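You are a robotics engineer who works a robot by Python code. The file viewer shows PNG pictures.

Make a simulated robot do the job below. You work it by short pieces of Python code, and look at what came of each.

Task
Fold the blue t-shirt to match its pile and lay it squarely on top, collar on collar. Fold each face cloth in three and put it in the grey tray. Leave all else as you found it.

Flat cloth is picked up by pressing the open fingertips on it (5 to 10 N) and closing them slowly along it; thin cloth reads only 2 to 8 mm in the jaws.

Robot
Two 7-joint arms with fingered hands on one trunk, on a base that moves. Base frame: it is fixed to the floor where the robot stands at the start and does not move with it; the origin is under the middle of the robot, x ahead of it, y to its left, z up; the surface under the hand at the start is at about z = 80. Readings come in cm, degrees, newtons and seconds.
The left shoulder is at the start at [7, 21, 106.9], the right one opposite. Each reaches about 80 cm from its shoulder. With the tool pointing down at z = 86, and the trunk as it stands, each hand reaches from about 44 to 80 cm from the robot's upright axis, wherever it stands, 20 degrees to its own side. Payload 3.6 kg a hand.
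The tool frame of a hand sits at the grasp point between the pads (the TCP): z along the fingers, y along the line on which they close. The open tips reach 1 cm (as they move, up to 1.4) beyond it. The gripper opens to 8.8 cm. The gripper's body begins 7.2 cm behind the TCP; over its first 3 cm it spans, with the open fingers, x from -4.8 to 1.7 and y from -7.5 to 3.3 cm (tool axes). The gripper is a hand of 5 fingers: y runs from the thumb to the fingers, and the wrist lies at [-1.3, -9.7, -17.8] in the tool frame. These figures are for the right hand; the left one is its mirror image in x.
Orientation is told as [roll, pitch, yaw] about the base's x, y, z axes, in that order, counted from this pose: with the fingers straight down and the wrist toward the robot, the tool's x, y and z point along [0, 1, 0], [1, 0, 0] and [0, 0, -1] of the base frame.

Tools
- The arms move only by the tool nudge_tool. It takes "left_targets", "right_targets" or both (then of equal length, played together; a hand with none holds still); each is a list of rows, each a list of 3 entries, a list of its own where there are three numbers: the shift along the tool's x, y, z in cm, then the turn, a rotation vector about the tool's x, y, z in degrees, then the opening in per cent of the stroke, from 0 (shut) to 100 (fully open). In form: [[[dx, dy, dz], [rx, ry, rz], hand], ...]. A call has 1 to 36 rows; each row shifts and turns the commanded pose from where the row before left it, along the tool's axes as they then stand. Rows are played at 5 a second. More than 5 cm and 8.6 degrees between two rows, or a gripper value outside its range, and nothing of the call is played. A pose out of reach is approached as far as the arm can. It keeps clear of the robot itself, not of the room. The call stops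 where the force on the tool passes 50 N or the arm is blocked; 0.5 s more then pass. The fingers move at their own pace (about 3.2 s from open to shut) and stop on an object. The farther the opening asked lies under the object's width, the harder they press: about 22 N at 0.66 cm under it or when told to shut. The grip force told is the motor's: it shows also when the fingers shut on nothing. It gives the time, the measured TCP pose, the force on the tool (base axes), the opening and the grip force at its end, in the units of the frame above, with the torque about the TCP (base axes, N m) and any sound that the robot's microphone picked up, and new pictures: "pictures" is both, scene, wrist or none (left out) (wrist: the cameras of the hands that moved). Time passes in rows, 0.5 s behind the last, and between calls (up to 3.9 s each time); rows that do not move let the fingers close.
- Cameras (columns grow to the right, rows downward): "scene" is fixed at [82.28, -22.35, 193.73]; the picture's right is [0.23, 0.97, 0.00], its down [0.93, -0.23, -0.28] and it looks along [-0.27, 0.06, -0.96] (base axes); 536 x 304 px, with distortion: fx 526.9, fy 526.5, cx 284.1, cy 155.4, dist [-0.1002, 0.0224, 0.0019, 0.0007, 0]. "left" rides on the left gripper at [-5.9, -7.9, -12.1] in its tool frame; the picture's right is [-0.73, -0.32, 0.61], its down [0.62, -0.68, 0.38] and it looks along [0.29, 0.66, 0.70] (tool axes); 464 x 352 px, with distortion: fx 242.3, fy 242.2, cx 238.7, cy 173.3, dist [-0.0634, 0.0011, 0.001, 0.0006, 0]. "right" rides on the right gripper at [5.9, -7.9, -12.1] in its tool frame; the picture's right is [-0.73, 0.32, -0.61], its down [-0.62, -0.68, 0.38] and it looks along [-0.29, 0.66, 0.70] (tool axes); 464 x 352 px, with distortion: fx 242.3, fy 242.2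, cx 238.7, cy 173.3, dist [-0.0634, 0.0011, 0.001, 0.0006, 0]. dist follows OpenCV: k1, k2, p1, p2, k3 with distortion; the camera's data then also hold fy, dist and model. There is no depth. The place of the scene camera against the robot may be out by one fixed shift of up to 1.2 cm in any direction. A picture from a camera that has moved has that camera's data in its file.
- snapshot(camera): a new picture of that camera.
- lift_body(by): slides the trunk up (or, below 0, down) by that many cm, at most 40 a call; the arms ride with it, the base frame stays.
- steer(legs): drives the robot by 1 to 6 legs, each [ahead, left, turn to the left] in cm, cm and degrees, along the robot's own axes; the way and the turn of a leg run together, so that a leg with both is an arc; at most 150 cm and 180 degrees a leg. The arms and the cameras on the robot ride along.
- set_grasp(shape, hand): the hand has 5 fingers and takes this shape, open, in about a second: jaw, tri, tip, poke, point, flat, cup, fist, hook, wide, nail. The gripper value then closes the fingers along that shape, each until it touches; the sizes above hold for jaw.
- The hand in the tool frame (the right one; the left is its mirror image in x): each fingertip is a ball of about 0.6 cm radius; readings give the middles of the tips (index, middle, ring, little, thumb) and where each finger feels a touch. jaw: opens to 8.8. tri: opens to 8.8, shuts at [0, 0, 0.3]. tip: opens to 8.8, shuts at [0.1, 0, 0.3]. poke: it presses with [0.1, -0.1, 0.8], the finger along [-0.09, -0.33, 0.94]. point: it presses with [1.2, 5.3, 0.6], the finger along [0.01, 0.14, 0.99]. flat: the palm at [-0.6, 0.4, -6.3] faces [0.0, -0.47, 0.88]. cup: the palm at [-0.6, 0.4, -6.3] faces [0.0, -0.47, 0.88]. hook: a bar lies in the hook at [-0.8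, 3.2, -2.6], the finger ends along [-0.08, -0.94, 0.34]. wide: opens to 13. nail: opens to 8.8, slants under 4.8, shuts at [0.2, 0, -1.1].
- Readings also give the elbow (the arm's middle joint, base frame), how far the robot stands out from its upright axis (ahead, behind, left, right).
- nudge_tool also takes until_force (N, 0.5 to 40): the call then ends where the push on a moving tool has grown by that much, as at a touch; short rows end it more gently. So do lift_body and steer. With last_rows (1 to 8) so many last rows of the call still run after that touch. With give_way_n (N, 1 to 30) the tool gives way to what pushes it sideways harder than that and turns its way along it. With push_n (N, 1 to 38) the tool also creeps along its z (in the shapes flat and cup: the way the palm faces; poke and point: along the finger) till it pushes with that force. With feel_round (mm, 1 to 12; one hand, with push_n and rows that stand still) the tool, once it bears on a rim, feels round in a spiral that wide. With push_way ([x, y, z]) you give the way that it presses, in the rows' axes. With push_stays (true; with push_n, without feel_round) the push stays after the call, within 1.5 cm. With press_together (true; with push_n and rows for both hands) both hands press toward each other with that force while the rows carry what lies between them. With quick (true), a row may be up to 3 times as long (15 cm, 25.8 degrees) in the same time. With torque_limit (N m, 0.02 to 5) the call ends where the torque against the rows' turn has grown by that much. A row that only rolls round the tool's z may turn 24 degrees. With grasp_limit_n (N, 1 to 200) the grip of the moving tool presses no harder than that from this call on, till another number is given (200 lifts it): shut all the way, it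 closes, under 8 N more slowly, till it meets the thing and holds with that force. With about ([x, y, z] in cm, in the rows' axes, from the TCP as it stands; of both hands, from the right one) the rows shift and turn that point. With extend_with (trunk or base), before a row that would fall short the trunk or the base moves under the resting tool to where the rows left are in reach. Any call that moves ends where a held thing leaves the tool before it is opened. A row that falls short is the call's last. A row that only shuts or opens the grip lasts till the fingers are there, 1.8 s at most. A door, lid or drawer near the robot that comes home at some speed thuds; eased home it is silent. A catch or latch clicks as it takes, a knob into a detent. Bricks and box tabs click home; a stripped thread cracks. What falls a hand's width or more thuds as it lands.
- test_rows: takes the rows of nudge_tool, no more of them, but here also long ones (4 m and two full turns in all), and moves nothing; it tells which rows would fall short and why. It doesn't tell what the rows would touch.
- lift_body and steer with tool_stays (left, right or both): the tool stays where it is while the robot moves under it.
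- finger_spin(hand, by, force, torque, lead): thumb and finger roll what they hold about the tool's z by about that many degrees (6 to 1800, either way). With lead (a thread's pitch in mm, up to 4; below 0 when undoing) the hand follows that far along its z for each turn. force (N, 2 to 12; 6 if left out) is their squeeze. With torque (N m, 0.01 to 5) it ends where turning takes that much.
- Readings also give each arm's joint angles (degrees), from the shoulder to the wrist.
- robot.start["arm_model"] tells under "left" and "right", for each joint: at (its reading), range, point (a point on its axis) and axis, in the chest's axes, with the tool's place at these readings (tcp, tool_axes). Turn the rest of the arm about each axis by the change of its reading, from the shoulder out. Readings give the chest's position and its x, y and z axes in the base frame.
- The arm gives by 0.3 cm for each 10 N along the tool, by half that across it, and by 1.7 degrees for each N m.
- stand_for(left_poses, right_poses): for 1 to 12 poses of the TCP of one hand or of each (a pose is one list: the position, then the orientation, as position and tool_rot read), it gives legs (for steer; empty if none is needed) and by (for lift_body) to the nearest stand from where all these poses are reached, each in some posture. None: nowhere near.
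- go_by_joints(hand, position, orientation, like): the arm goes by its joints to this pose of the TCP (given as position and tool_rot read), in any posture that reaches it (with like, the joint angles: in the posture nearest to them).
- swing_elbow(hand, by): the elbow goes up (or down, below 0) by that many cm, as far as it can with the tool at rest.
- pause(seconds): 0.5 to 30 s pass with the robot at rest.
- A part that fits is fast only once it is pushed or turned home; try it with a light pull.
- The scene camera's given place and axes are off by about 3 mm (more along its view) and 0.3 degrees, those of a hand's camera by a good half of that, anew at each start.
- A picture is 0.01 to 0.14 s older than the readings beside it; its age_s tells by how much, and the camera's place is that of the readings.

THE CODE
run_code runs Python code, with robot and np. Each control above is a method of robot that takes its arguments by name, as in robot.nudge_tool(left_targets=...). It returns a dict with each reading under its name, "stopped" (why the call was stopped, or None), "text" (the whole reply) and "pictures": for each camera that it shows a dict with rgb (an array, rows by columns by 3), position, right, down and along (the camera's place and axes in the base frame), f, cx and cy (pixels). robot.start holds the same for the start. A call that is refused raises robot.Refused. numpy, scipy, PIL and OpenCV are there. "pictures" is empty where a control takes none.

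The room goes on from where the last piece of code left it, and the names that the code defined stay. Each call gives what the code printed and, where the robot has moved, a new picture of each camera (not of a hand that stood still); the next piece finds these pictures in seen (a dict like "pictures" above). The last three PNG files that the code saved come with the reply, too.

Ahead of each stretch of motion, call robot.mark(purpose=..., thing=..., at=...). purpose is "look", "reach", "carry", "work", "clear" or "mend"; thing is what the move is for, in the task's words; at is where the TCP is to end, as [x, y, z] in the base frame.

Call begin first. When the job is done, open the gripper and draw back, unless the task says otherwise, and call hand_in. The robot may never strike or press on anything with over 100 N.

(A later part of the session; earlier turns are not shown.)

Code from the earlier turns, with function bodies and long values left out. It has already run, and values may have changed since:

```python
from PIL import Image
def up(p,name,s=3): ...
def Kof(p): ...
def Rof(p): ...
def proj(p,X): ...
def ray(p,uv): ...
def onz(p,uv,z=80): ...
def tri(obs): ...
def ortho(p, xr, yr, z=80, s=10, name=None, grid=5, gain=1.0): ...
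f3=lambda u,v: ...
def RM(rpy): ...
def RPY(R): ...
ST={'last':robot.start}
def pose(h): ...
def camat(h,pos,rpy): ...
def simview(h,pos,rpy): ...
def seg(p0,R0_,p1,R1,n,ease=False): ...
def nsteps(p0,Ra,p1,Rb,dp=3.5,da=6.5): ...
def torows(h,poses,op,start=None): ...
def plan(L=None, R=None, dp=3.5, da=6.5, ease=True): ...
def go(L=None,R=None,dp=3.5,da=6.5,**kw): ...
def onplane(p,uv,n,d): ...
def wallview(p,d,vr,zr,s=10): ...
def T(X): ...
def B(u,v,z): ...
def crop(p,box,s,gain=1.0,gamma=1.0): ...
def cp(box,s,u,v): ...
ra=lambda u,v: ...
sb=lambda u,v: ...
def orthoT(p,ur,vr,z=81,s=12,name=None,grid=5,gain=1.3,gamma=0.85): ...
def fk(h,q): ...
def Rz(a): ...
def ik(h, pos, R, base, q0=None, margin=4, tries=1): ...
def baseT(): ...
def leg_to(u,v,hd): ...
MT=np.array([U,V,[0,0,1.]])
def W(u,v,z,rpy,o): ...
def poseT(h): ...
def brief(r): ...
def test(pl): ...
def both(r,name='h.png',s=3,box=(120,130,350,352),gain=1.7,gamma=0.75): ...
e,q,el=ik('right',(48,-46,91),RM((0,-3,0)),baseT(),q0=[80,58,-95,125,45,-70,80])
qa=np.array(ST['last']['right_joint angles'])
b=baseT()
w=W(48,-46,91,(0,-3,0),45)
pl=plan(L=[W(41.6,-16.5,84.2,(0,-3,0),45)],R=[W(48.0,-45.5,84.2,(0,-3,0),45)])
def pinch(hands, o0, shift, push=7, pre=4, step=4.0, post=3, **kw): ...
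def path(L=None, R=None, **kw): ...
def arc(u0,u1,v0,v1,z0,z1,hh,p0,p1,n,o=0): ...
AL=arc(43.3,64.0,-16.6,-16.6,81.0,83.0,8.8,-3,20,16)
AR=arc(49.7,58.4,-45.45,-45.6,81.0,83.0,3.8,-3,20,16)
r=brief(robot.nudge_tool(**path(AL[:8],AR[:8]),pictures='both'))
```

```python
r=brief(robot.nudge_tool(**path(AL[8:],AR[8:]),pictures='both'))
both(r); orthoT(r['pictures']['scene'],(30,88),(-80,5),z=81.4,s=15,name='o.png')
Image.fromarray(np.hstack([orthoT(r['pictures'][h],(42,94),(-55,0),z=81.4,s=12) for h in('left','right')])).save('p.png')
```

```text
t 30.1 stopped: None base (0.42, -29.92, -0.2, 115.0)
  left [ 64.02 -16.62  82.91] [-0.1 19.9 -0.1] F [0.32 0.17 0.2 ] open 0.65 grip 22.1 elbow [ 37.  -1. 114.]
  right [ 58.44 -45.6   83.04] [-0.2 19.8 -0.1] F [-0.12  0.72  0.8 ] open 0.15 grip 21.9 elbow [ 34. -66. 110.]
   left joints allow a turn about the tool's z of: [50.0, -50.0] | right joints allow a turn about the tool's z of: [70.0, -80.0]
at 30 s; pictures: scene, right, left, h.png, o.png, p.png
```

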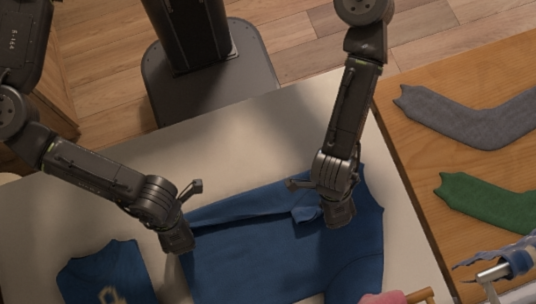

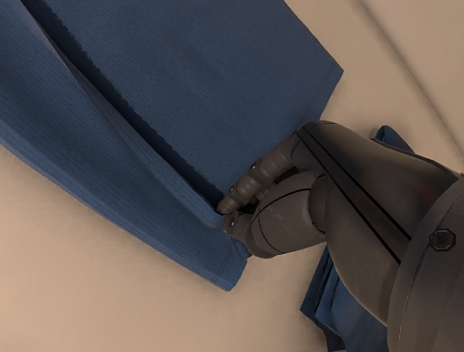

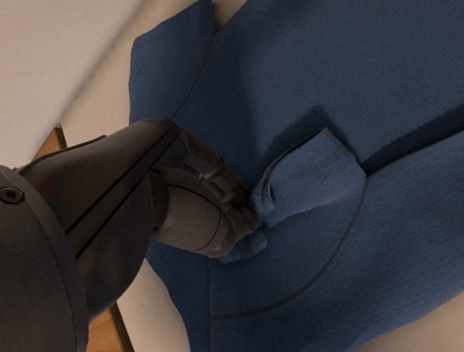

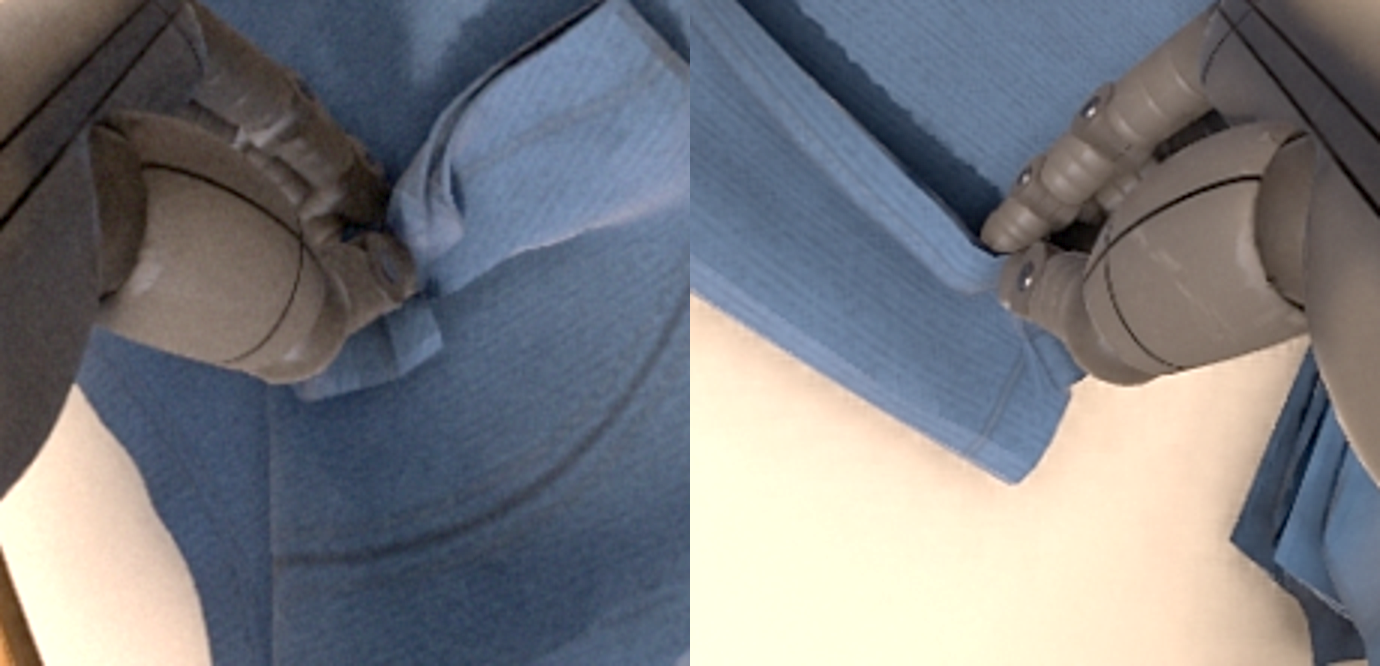

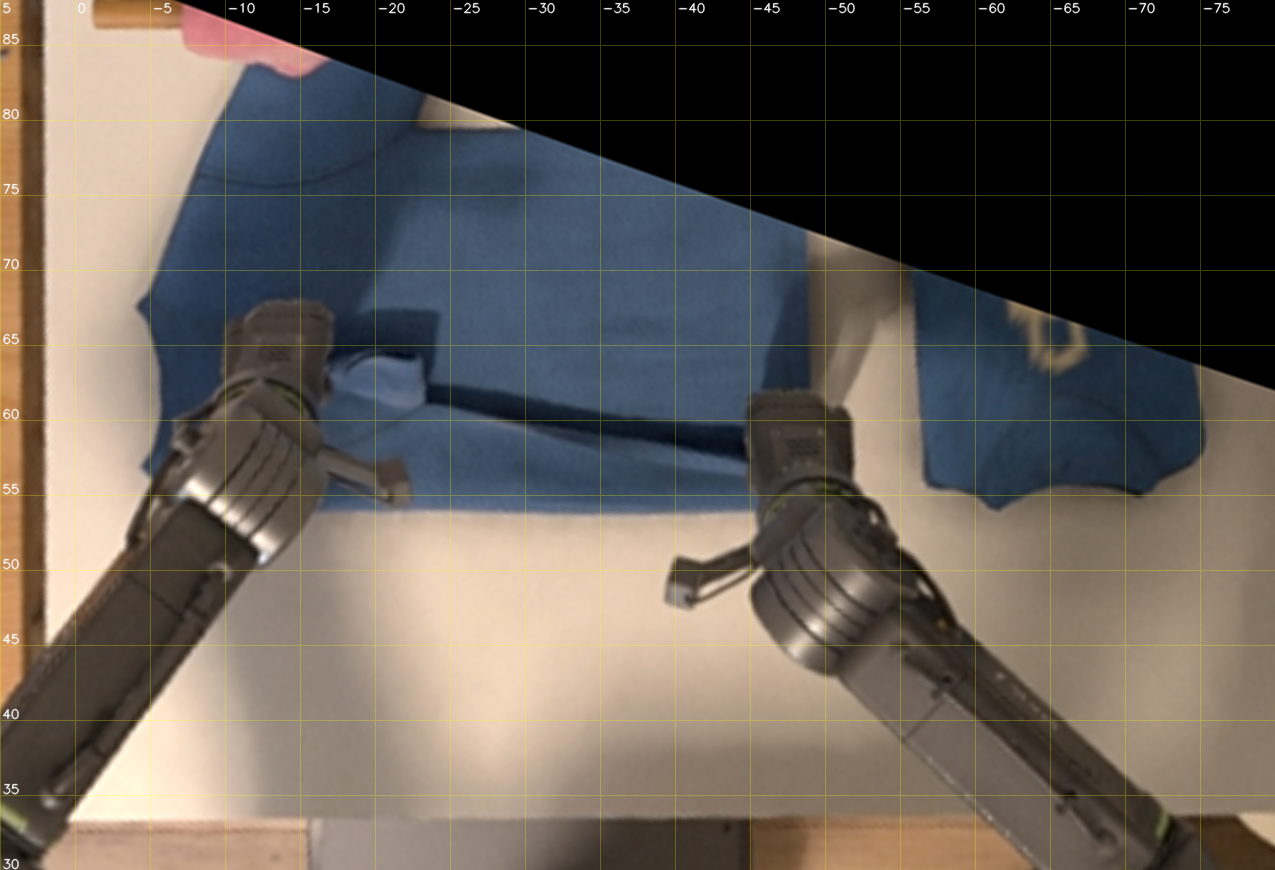

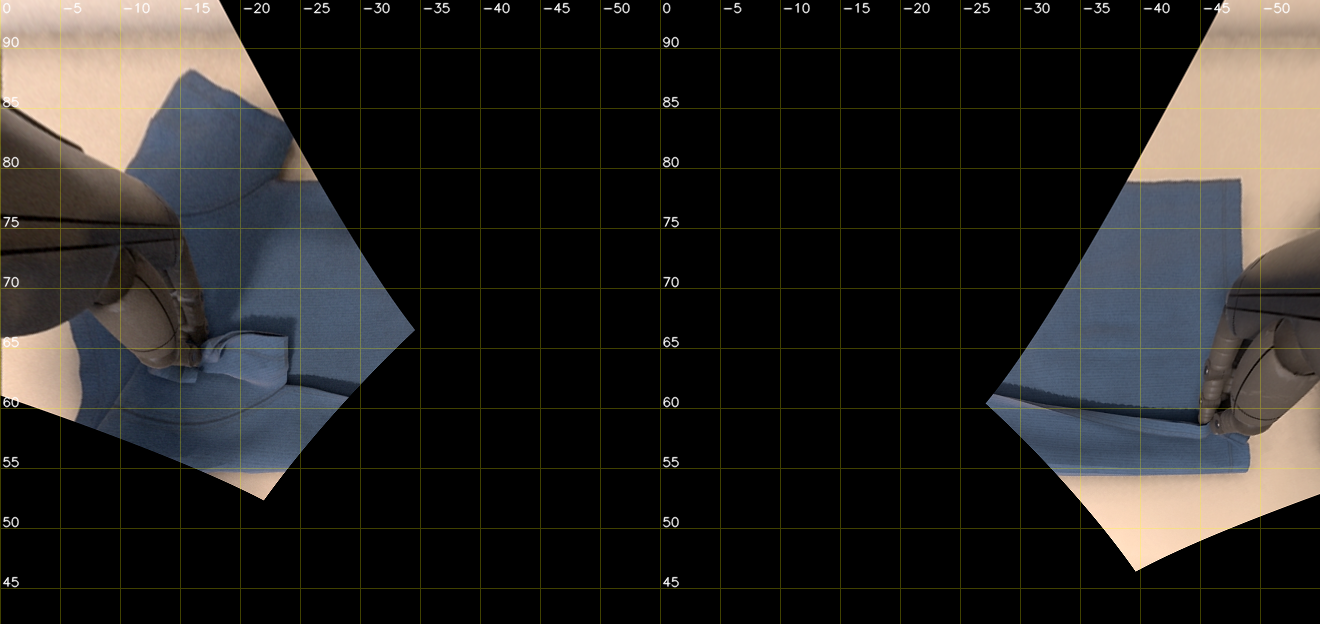

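```python
def lin(a,b,n):
    out=[]
    for i in range(1,n+1):
        t=i/n; out.append(tuple(a[k]+(b[k]-a[k])*t for k in range(3))+(tuple(np.array(a[3],float)+(np.array(b[3],float)-np.array(a[3],float))*t),a[4]+(b[4]-a[4])*t))
    return out
def here(h,o): p,r=poseT(h); return (p[0],p[1],p[2],tuple(r),o)
def chain(h,o,*steps):
    a=here(h,o); out=[]
    for b,n in steps: out+=lin(a,b,n); a=b
    return out
L=chain('left',0,((64.2,-16.6,83.0,(0,18,0),20),2),((66,-16.6,83.0,(0,12,0),40),4),((69.5,-16.6,83.6,(0,5,0),45),4),((71,-16.6,91,(0,0,0),45),4))
R=chain('right',0,((58.6,-45.6,83.0,(0,18,0),20),2),((60.2,-45.6,83.0,(0,12,0),40),4),((63.5,-45.6,83.6,(0,5,0),45),4),((65,-45.6,91,(0,0,0),45),4))
robot.mark(purpose='clear',thing='blue t-shirt',at=list(B(71,-16.6,91)))
if test(path(L,R)):
    r=brief(robot.nudge_tool(**path(L,R),pictures='both'))
    orthoT(r['pictures']['scene'],(30,88),(-80,5),z=81.4,s=15,name='o.png')
    Image.fromarray(np.hstack([orthoT(r['pictures'][h],(42,94),(-55,0),z=81.4,s=12) for h in('left','right')])).save('p.png')
```

```text
every row is in reach
left fingertips at the last pose, as now bent (base frame): [[73.5, -8.9, 90.8], [73.0, -7.7, 90.9], [72.6, -6.4, 91.1], [72.5, -5.2, 92.1], [72.2, -8.6, 91.1]]
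right fingertips at the last pose, as now bent (base frame): [[70.2, -37.7, 90.6], [70.5, -39.1, 90.6], [69.9, -40.4, 90.9], [70.3, -41.7, 91.9], [69.5, -38.5, 90.9]]
t 34.2 stopped: None base (0.42, -29.92, -0.2, 115.01)
  left [ 70.95 -16.61  91.14] [-0.1  0.2 -0.1] F [ 0.08 -0.21  0.1 ] open 3.84 grip 0.1 elbow [ 37.  -1. 118.]
  right [ 64.98 -45.6   90.93] [0.  0.2 0.1] F [ 0.05  0.5  -0.1 ] open 3.9 grip 0.1 elbow [ 34. -67. 113.]
   left joints allow a turn about the tool's z of: [60.0, -60.0] | right joints allow a turn about the tool's z of: [80.0, -90.0]
at 34 s; pictures: scene, right, left, o.png, p.png
```

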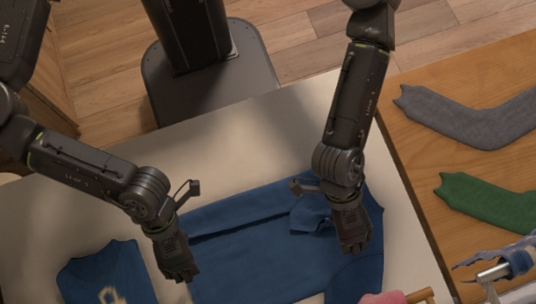

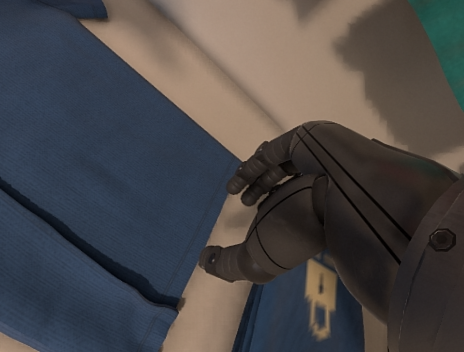

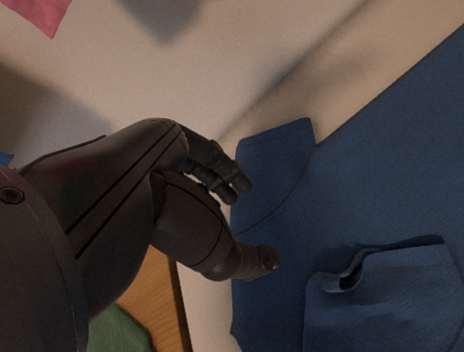

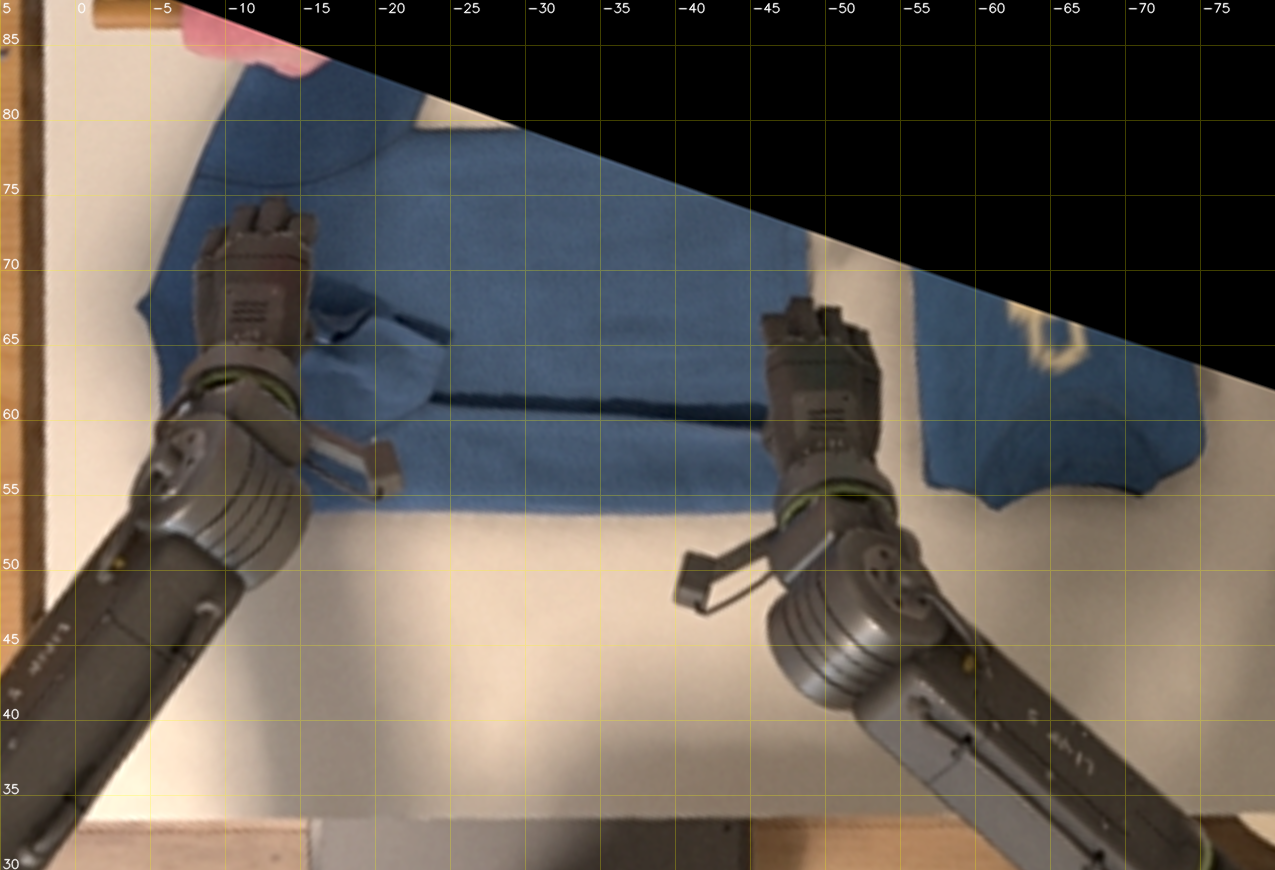

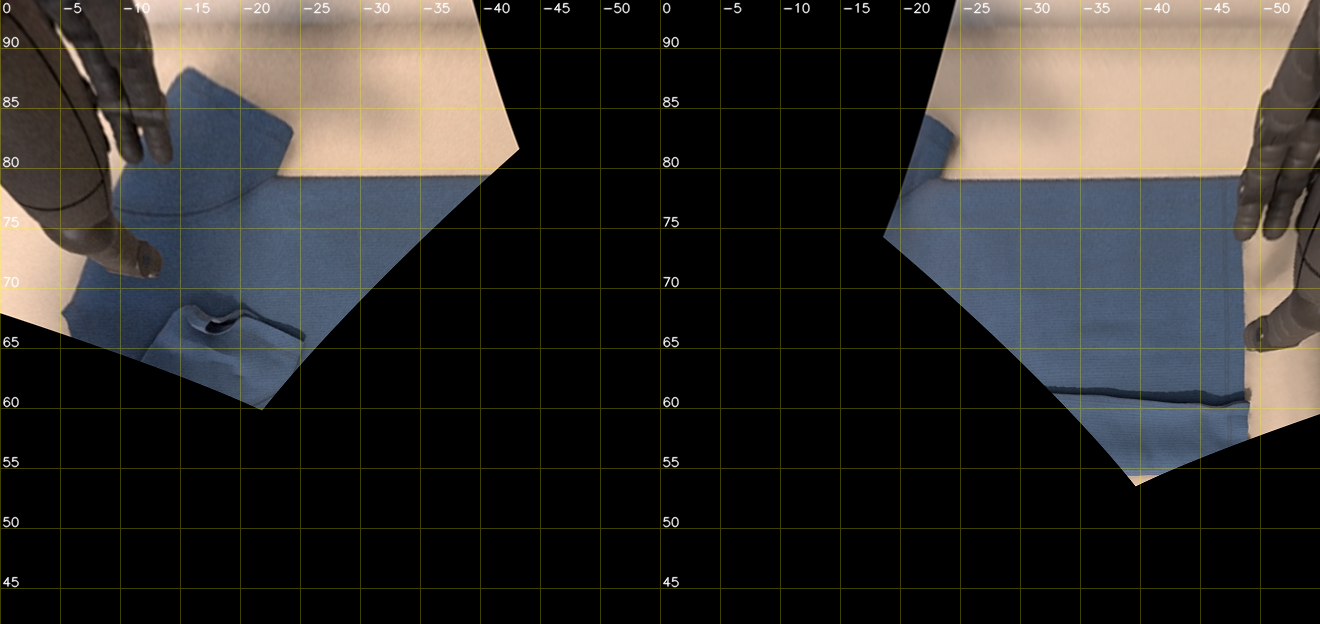

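```python
b=(13.5,-30,0,110)
for h,p,rpy in [('left',(84.4,-17.3,81),(0,-3,0)),('right',(78.2,-45.7,81),(0,-3,0)),('left',(61,-17.3,84),(0,-30,0)),('right',(67,-45.7,83),(0,-30,0))]:
    print(h,p,*ik(h,p,RM(rpy),b))
robot.mark(purpose='reach',thing='blue t-shirt, far sleeve and hem corner',at=list(B(84.4,-17.3,82)))
brief(robot.lift_body(by=-5))
r=brief(robot.steer(legs=[leg_to(13.4,-30.1,0)]))
PL=robot.snapshot(camera='left')['pictures']['left'];PR=robot.snapshot(camera='right')['pictures']['right']
Image.fromarray(np.hstack([orthoT(p,(62,96),(-55,0),z=81.3,s=12) for p in(PL,PR)])).save('p.png')
```

```text
left (84.4, -17.3, 81) 0.0 [  92.   16. -122.   57.   72.  -37.   61.] [ 50.  -3. 110.]
right (78.2, -45.7, 81) 0.0 [ 80.  35. -97.  82.  47. -54.  64.] [ 47. -66. 105.]
left (61, -17.3, 84) 0.01 [ 19.  39. -50. 133. -17. -77.  62.] [30.  9. 87.]
right (67, -45.7, 83) 0.0 [ 66.  52. -96. 122.  -6. -71.  96.] [ 39. -73. 101.]
t 35.5 stopped: None base (0.42, -29.92, -0.2, 109.92)
  left [ 70.88 -16.54  86.14] [-0.1  0.2 -0.1] F [ 0.39 -0.14  0.  ] open 3.84 grip 0.0 elbow [ 37.  -1. 113.]
  right [ 64.98 -45.64  86.  ] [-0.   0.1 -0. ] F [0.17 0.59 0.5 ] open 3.9 grip 0.1 elbow [ 34. -67. 108.]
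t 37.7 stopped: None base (13.41, -30.09, 0.2, 109.92)
  left [ 84.   -16.44  86.15] [-0.1  0.2  0.1] F [ 0.01  0.1  -0.5 ] open 3.84 grip 0.1 elbow [ 50.  -1. 113.]
  right [ 78.16 -45.5   85.96] [0.  0.1 0.3] F [0.03 0.3  0.3 ] open 3.9 grip 0.1 elbow [ 47. -67. 108.]
at 38 s; pictures: scene, right, left, p.png
```

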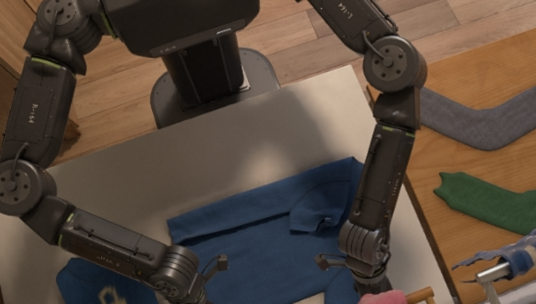

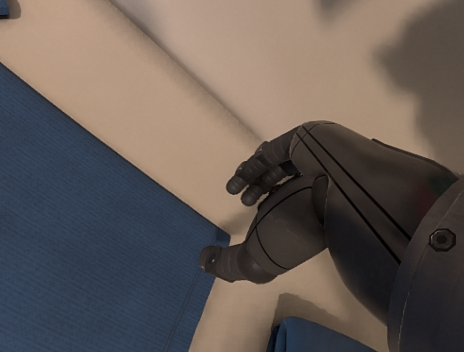

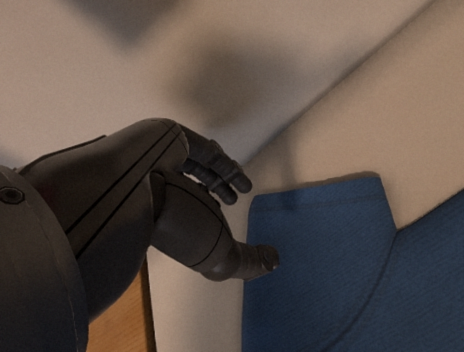

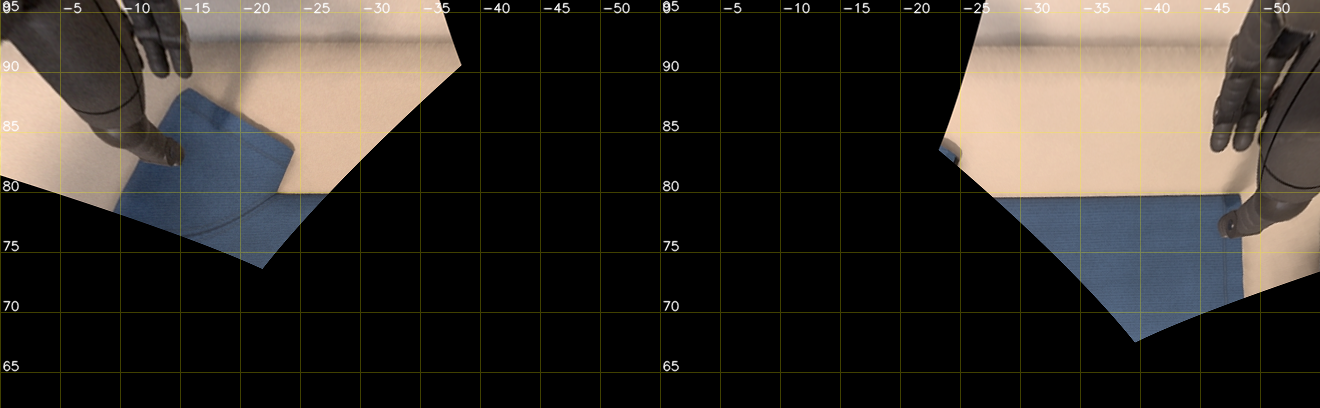

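```python
L=chain('left',45,((85.5,-17.6,82.8,(0,-2.5,0),45),3)); R=chain('right',45,((78.5,-45.8,82.8,(0,-2.5,0),45),3))
L+=lin(L[-1],(85.5,-17.6,81.35,(0,-2.5,0),45),3); R+=lin(R[-1],(78.5,-45.8,81.35,(0,-2.5,0),45),3)
if test(path(L,R)):
    r=brief(robot.nudge_tool(**path(L,R),until_force=5))
    r=pinch(['left','right'],45,{'left':(-1.7,0,0),'right':(-1.7,0,0)})
    both(r); print(r['left_fingertips'],r['right_fingertips'])
```

```text
every row is in reach
left fingertips at the last pose, as now bent (base frame): [[89.6, -8.3, 81.1], [89.5, -6.9, 81.1], [89.3, -5.5, 81.4], [89.3, -4.2, 82.4], [84.4, -8.4, 80.9]]
right fingertips at the last pose, as now bent (base frame): [[85.6, -36.1, 81.2], [85.8, -37.5, 81.2], [85.9, -38.9, 81.5], [86.2, -40.2, 82.5], [80.5, -37.2, 80.9]]
t 40.3 stopped: None base (13.41, -30.09, 0.2, 109.92)
  left [ 85.58 -17.61  81.33] [ 0.  -2.2 -0. ] F [ 0.4  -0.04  0.4 ] open 3.84 grip 0.1 elbow [ 51.  -3. 109.]
  right [ 78.56 -45.77  81.36] [-0.  -2.3 -0.1] F [0.05 0.5  0.8 ] open 3.9 grip 0.0 elbow [ 47. -66. 106.]
   left joints allow a turn about the tool's z of: [20.0, -50.0] | right joints allow a turn about the tool's z of: [80.0, -90.0]
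t 44.4 stopped: None base (13.41, -30.1, 0.2, 109.92)
  left [ 83.89 -17.68  80.97] [-0.1 -2.8  0. ] F [ 0.69 -1.99  6.8 ] open 0.87 grip 22.2 elbow [ 50.  -2. 110.]
  right [ 76.83 -45.75  81.07] [ 0.1 -2.7 -0.1] F [0.57 1.55 7.8 ] open 0.51 grip 22.6 elbow [ 46. -67. 105.]
   left joints allow a turn about the tool's z of: [20.0, -60.0] | right joints allow a turn about the tool's z of: [90.0, -100.0]
[[-0.39, 1.1, 0.28], [0.94, 0.97, 0.25], [2.31, 0.68, -0.02], [3.64, 0.75, -0.96], [0.03, 0.08, -0.12]] [[0.08, 0.98, 0.26], [-0.96, 0.77, 0.18], [-2.36, 0.29, 0.03], [-3.56, 0.39, -1.0], [0.02, -0.19, -0.02]]
at 44 s; pictures: scene, right, left, h.png
```

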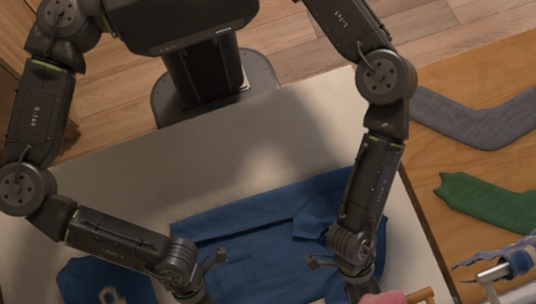

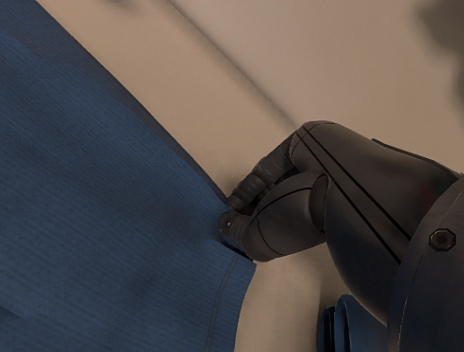

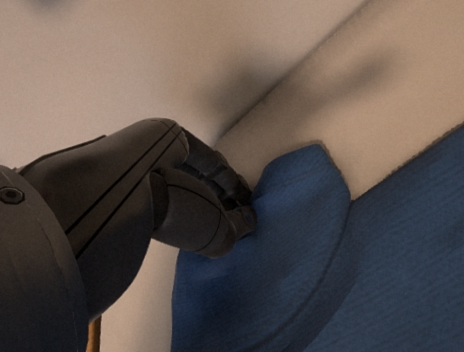

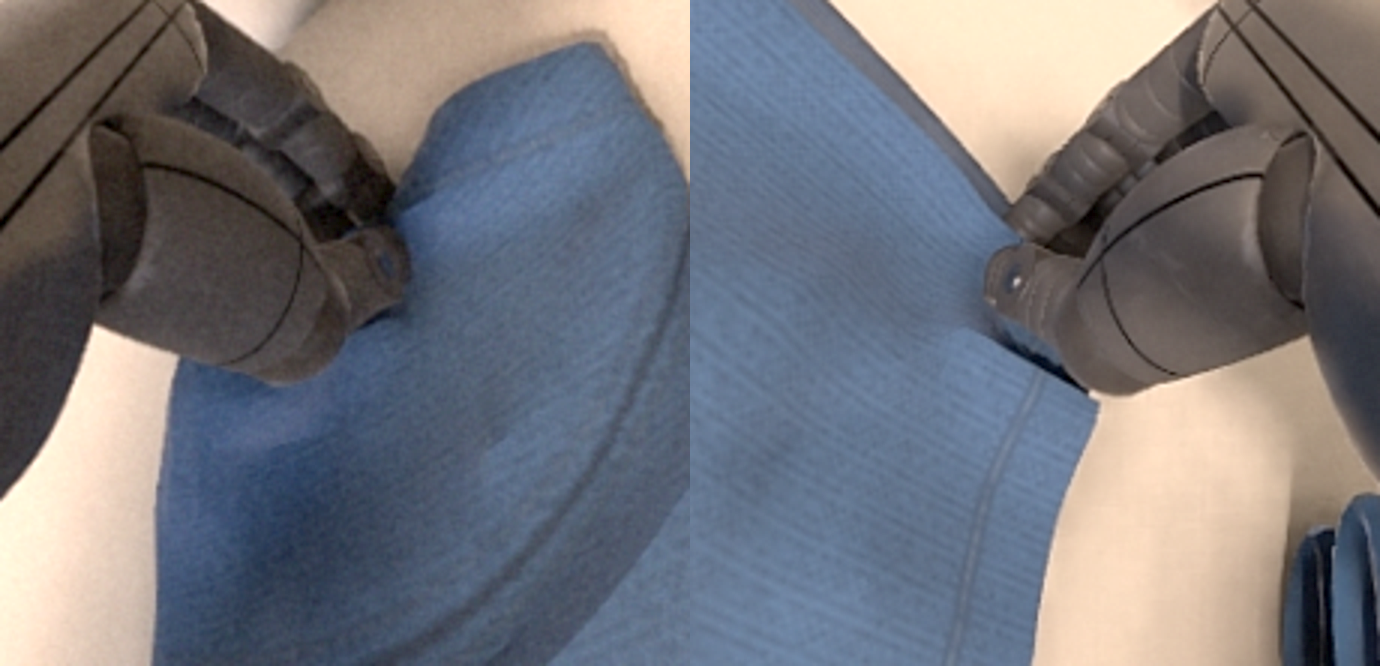

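```python
orthoT(r['pictures']['scene'],(40,88),(-80,5),z=81.4,s=15,name='o.png')
Image.fromarray(np.hstack([orthoT(r['pictures'][h],(62,96),(-55,0),z=81.3,s=12) for h in('left','right')])).save('p.png')
```

```text
at 44 s; pictures: o.png, p.png
```

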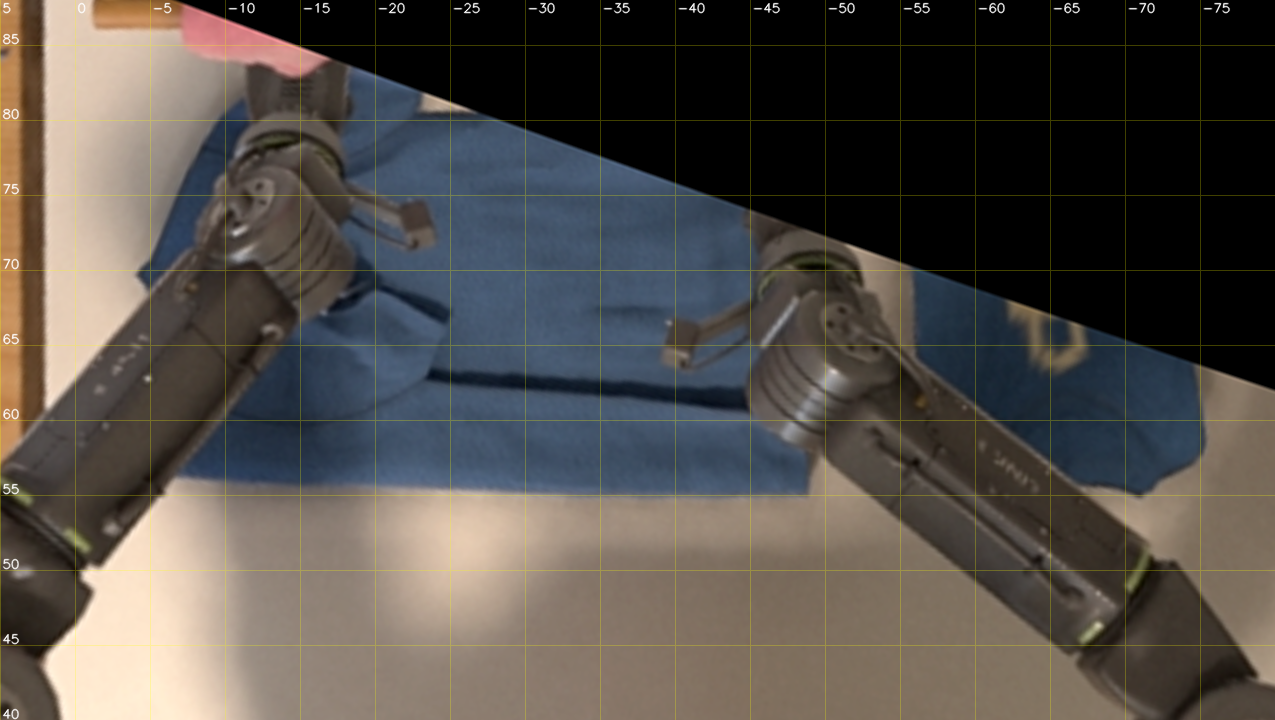

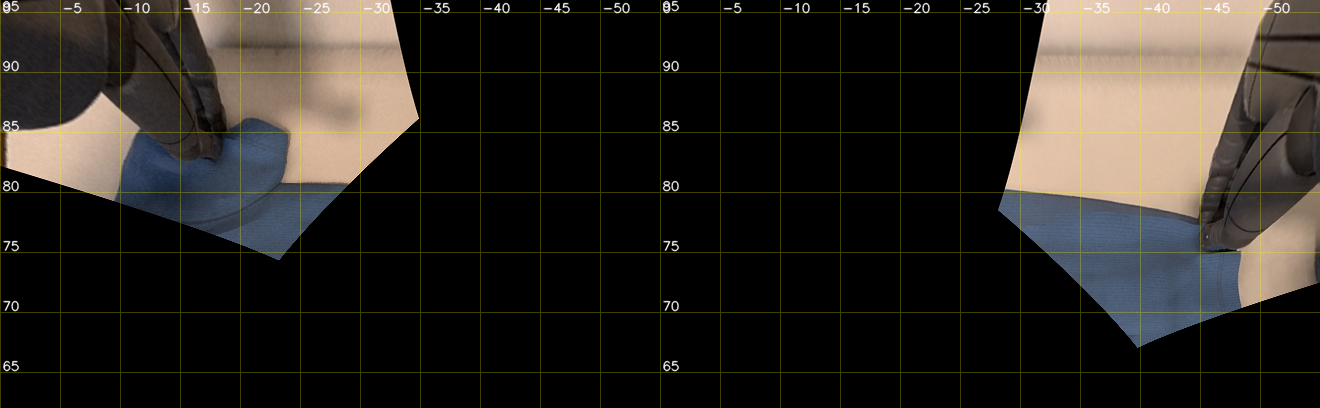

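```python
AL=arc(83.9,64.3,-17.7,-17.2,81.0,84.2,7.8,-3,-22,16); AR=arc(76.8,69.3,-45.75,-45.6,81.05,83.1,3.4,-3,-22,16)
robot.mark(purpose='work',thing='blue t-shirt, fold the far side in',at=list(B(64.3,-17.2,84.2)))
def views(r,ur=(45,90),vr=(-55,0),z=81.6):
    P=r['pictures']
    orthoT(P['scene'],(35,88),(-80,5),z=z,s=15,name='o.png')
    Image.fromarray(np.hstack([orthoT(P[h],ur,vr,z=z,s=12) for h in('left','right') if h in P])).save('p.png')
if test(path(AL,AR)):
    r=brief(robot.nudge_tool(**path(AL,AR),pictures='both')); both(r); views(r)
```

```text
every row is in reach
left fingertips at the last pose, as now bent (base frame): [[67.0, -10.3, 84.0], [66.7, -9.0, 84.0], [66.2, -7.6, 84.1], [65.8, -6.4, 85.1], [65.9, -10.0, 84.0]]
right fingertips at the last pose, as now bent (base frame): [[74.9, -37.6, 82.9], [74.7, -38.6, 82.9], [74.5, -40.0, 82.9], [74.3, -41.4, 83.9], [73.7, -37.8, 82.7]]
t 48.9 stopped: None base (13.41, -30.09, 0.2, 110.01)
  left [ 64.36 -17.11  83.87] [  0.1 -21.6   0.1] F [ 0.06 -0.41 -0.3 ] open 0.51 grip 21.8 elbow [ 45.   9. 112.]
  right [ 69.29 -45.61  82.8 ] [  0.  -21.5  -0. ] F [0.81 0.01 0.2 ] open 0.17 grip 22.1 elbow [ 42. -73. 103.]
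   left joints allow a turn about the tool's z of: [70.0, -10.0] | right joints allow a turn about the tool's z of: [20.0, -70.0]
at 49 s; pictures: scene, right, left, h.png, o.png, p.png
```

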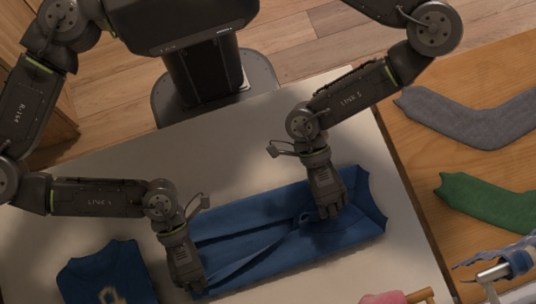

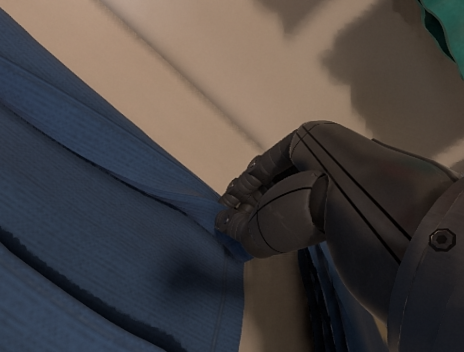

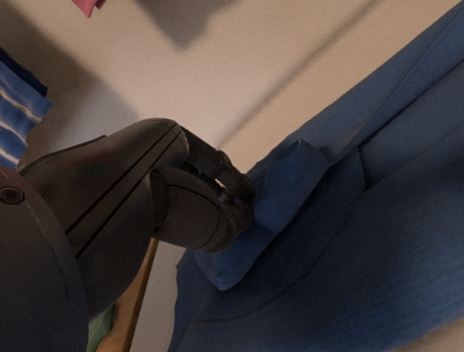

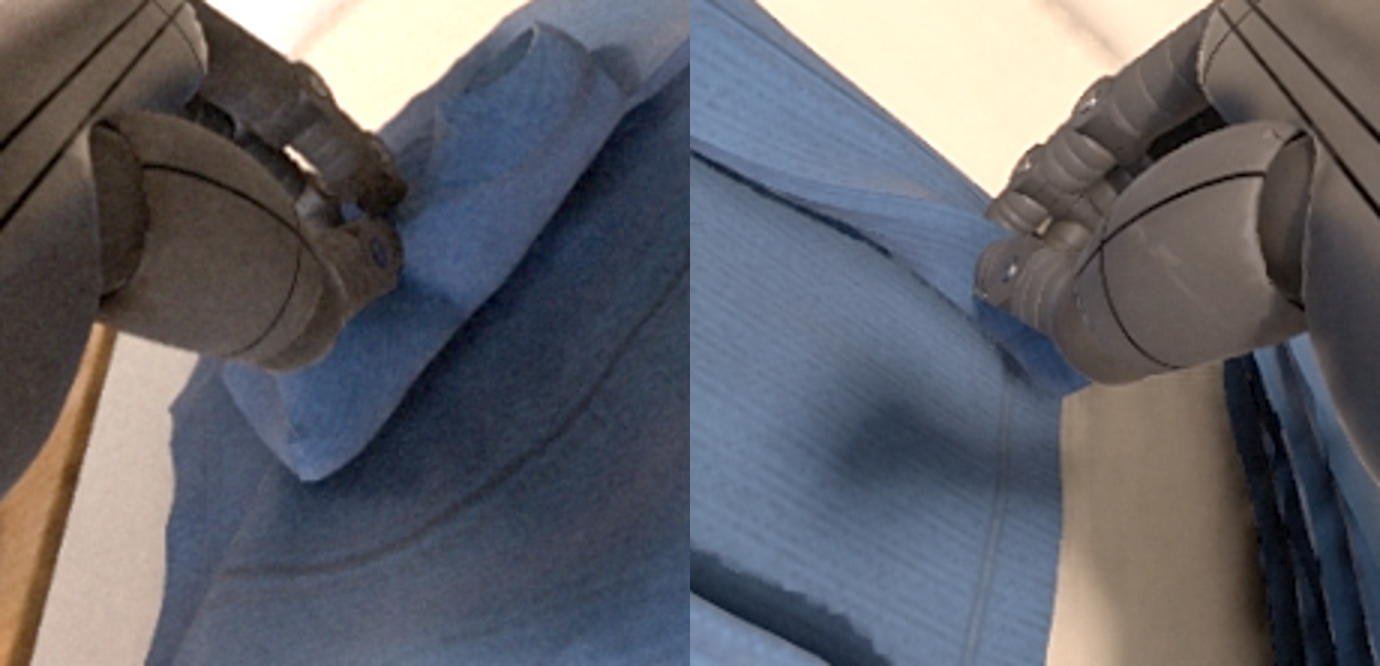

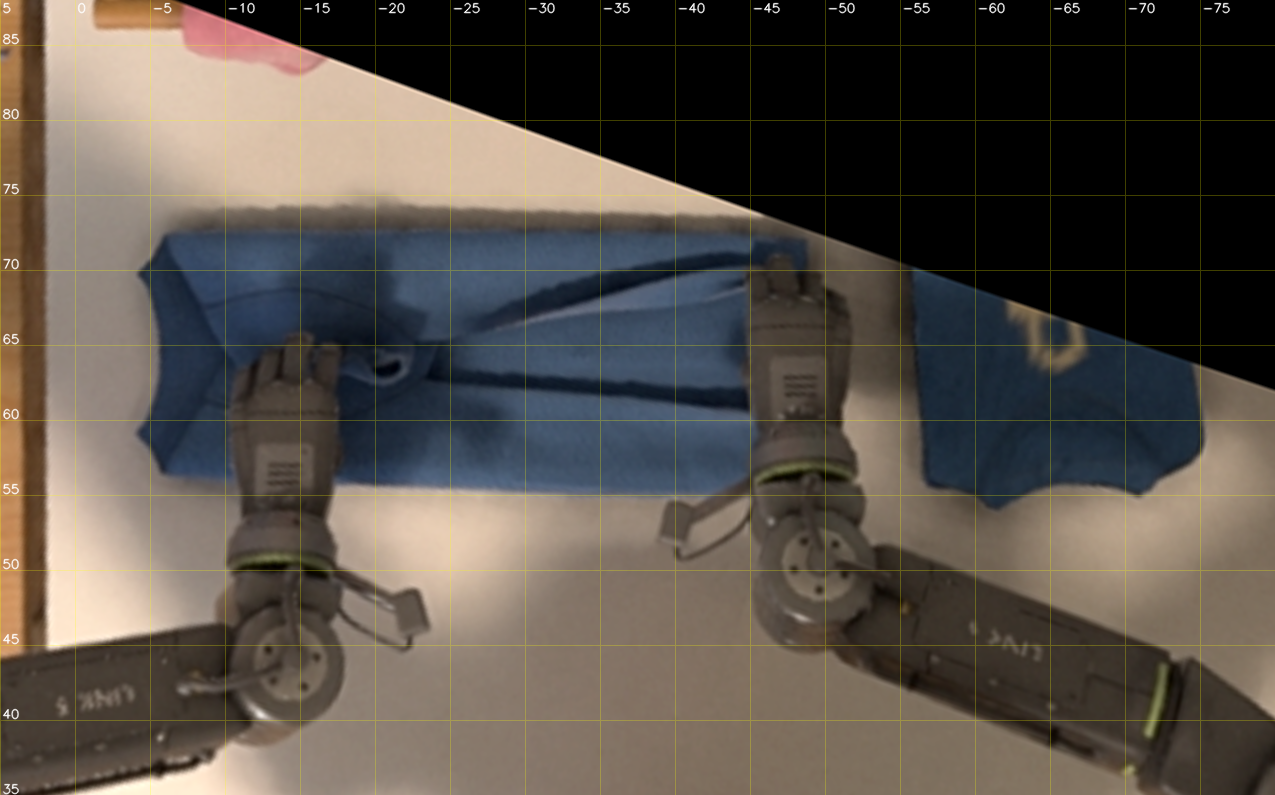

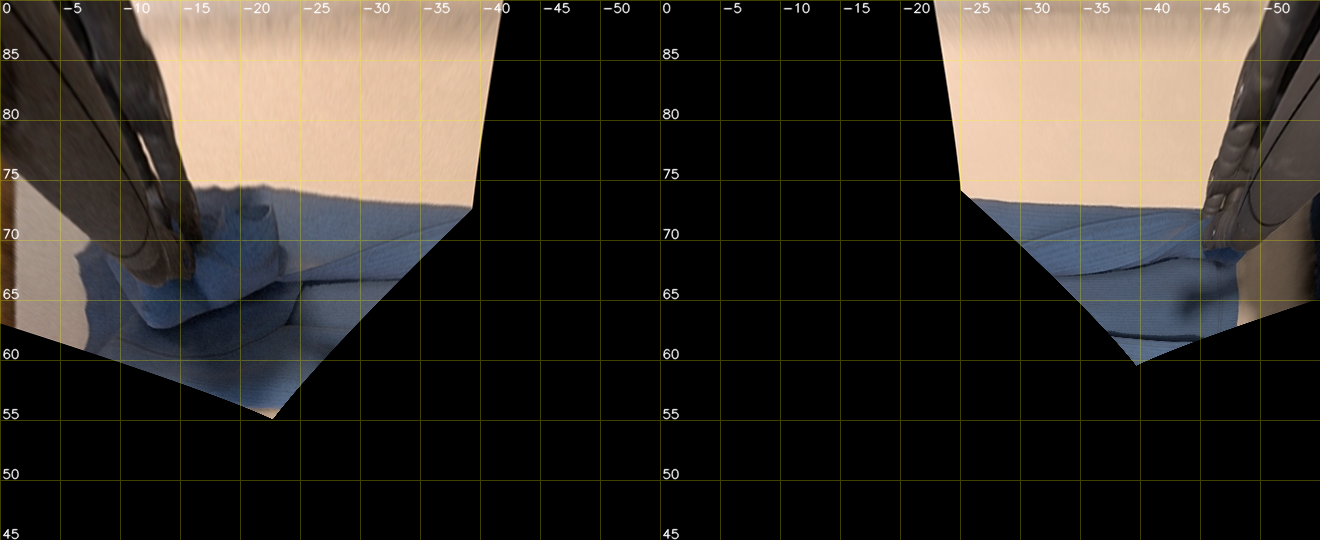

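```python
L=chain('left',0,((66.3,-17.1,83.6,(0,-20,0),0),4)); R=chain('right',0,((70.0,-45.6,82.8,(0,-20,0),0),4))
r=brief(robot.nudge_tool(**path(L,R),pictures='scene')); orthoT(r['pictures']['scene'],(45,80),(-80,5),z=81.6,s=15,name='o1.png')
L=chain('left',0,((66.1,-17.1,83.7,(0,-17,0),20),2),((64.5,-17.1,83.7,(0,-10,0),40),4),((60.5,-17.1,84.1,(0,-3,0),45),4),((59.5,-17.1,92,(0,0,0),45),4))
R=chain('right',0,((69.8,-45.6,82.9,(0,-17,0),20),2),((68.2,-45.6,82.9,(0,-10,0),40),4),((63.5,-45.6,83.2,(0,-3,0),45),4),((62,-45.6,92,(0,0,0),45),4))
robot.mark(purpose='clear',thing='blue t-shirt',at=list(B(59.5,-17.1,92)))
if test(path(L,R)):
    r=brief(robot.nudge_tool(**path(L,R),pictures='both')); views(r)
```

```text
t 54.5 stopped: None base (13.41, -30.09, 0.2, 110.01)
  left [ 66.38 -17.14  83.57] [ -0.1 -20.4   0.1] F [-0.03 -0.3  -0.3 ] open 0.51 grip 21.9 elbow [ 45.   9. 112.]
  right [ 70.07 -45.69  82.81] [ -0.2 -20.2   0.1] F [0.23 0.28 0.2 ] open 0.17 grip 21.9 elbow [ 42. -72. 104.]
   left joints allow a turn about the tool's z of: [70.0, -60.0] | right joints allow a turn about the tool's z of: [20.0, -60.0]
every row is in reach
left fingertips at the last pose, as now bent (base frame): [[62.0, -11.0, 91.7], [61.8, -9.4, 91.8], [61.2, -8.2, 92.0], [61.2, -6.9, 93.0], [61.3, -10.4, 92.2]]
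right fingertips at the last pose, as now bent (base frame): [[67.5, -37.9, 91.6], [67.4, -39.2, 91.7], [66.9, -40.8, 92.0], [67.2, -42.1, 93.0], [66.4, -38.3, 91.9]]
t 58.0 stopped: None base (13.41, -30.09, 0.2, 109.96)
  left [ 59.47 -17.11  92.04] [ 0.1  0.4 -0.2] F [ 0.02  0.2  -0.2 ] open 3.76 grip 0.0 elbow [ 42.  11. 120.]
  right [ 61.99 -45.56  92.  ] [ 0.1 -0.2 -0.1] F [0.54 0.34 0.4 ] open 3.91 grip 0.0 elbow [ 41. -74. 113.]
   left joints allow a turn about the tool's z of: [150.0, -100.0] | right joints allow a turn about the tool's z of: [100.0, -140.0]
at 58 s; pictures: scene, right, left, o1.png, o.png, p.png
```

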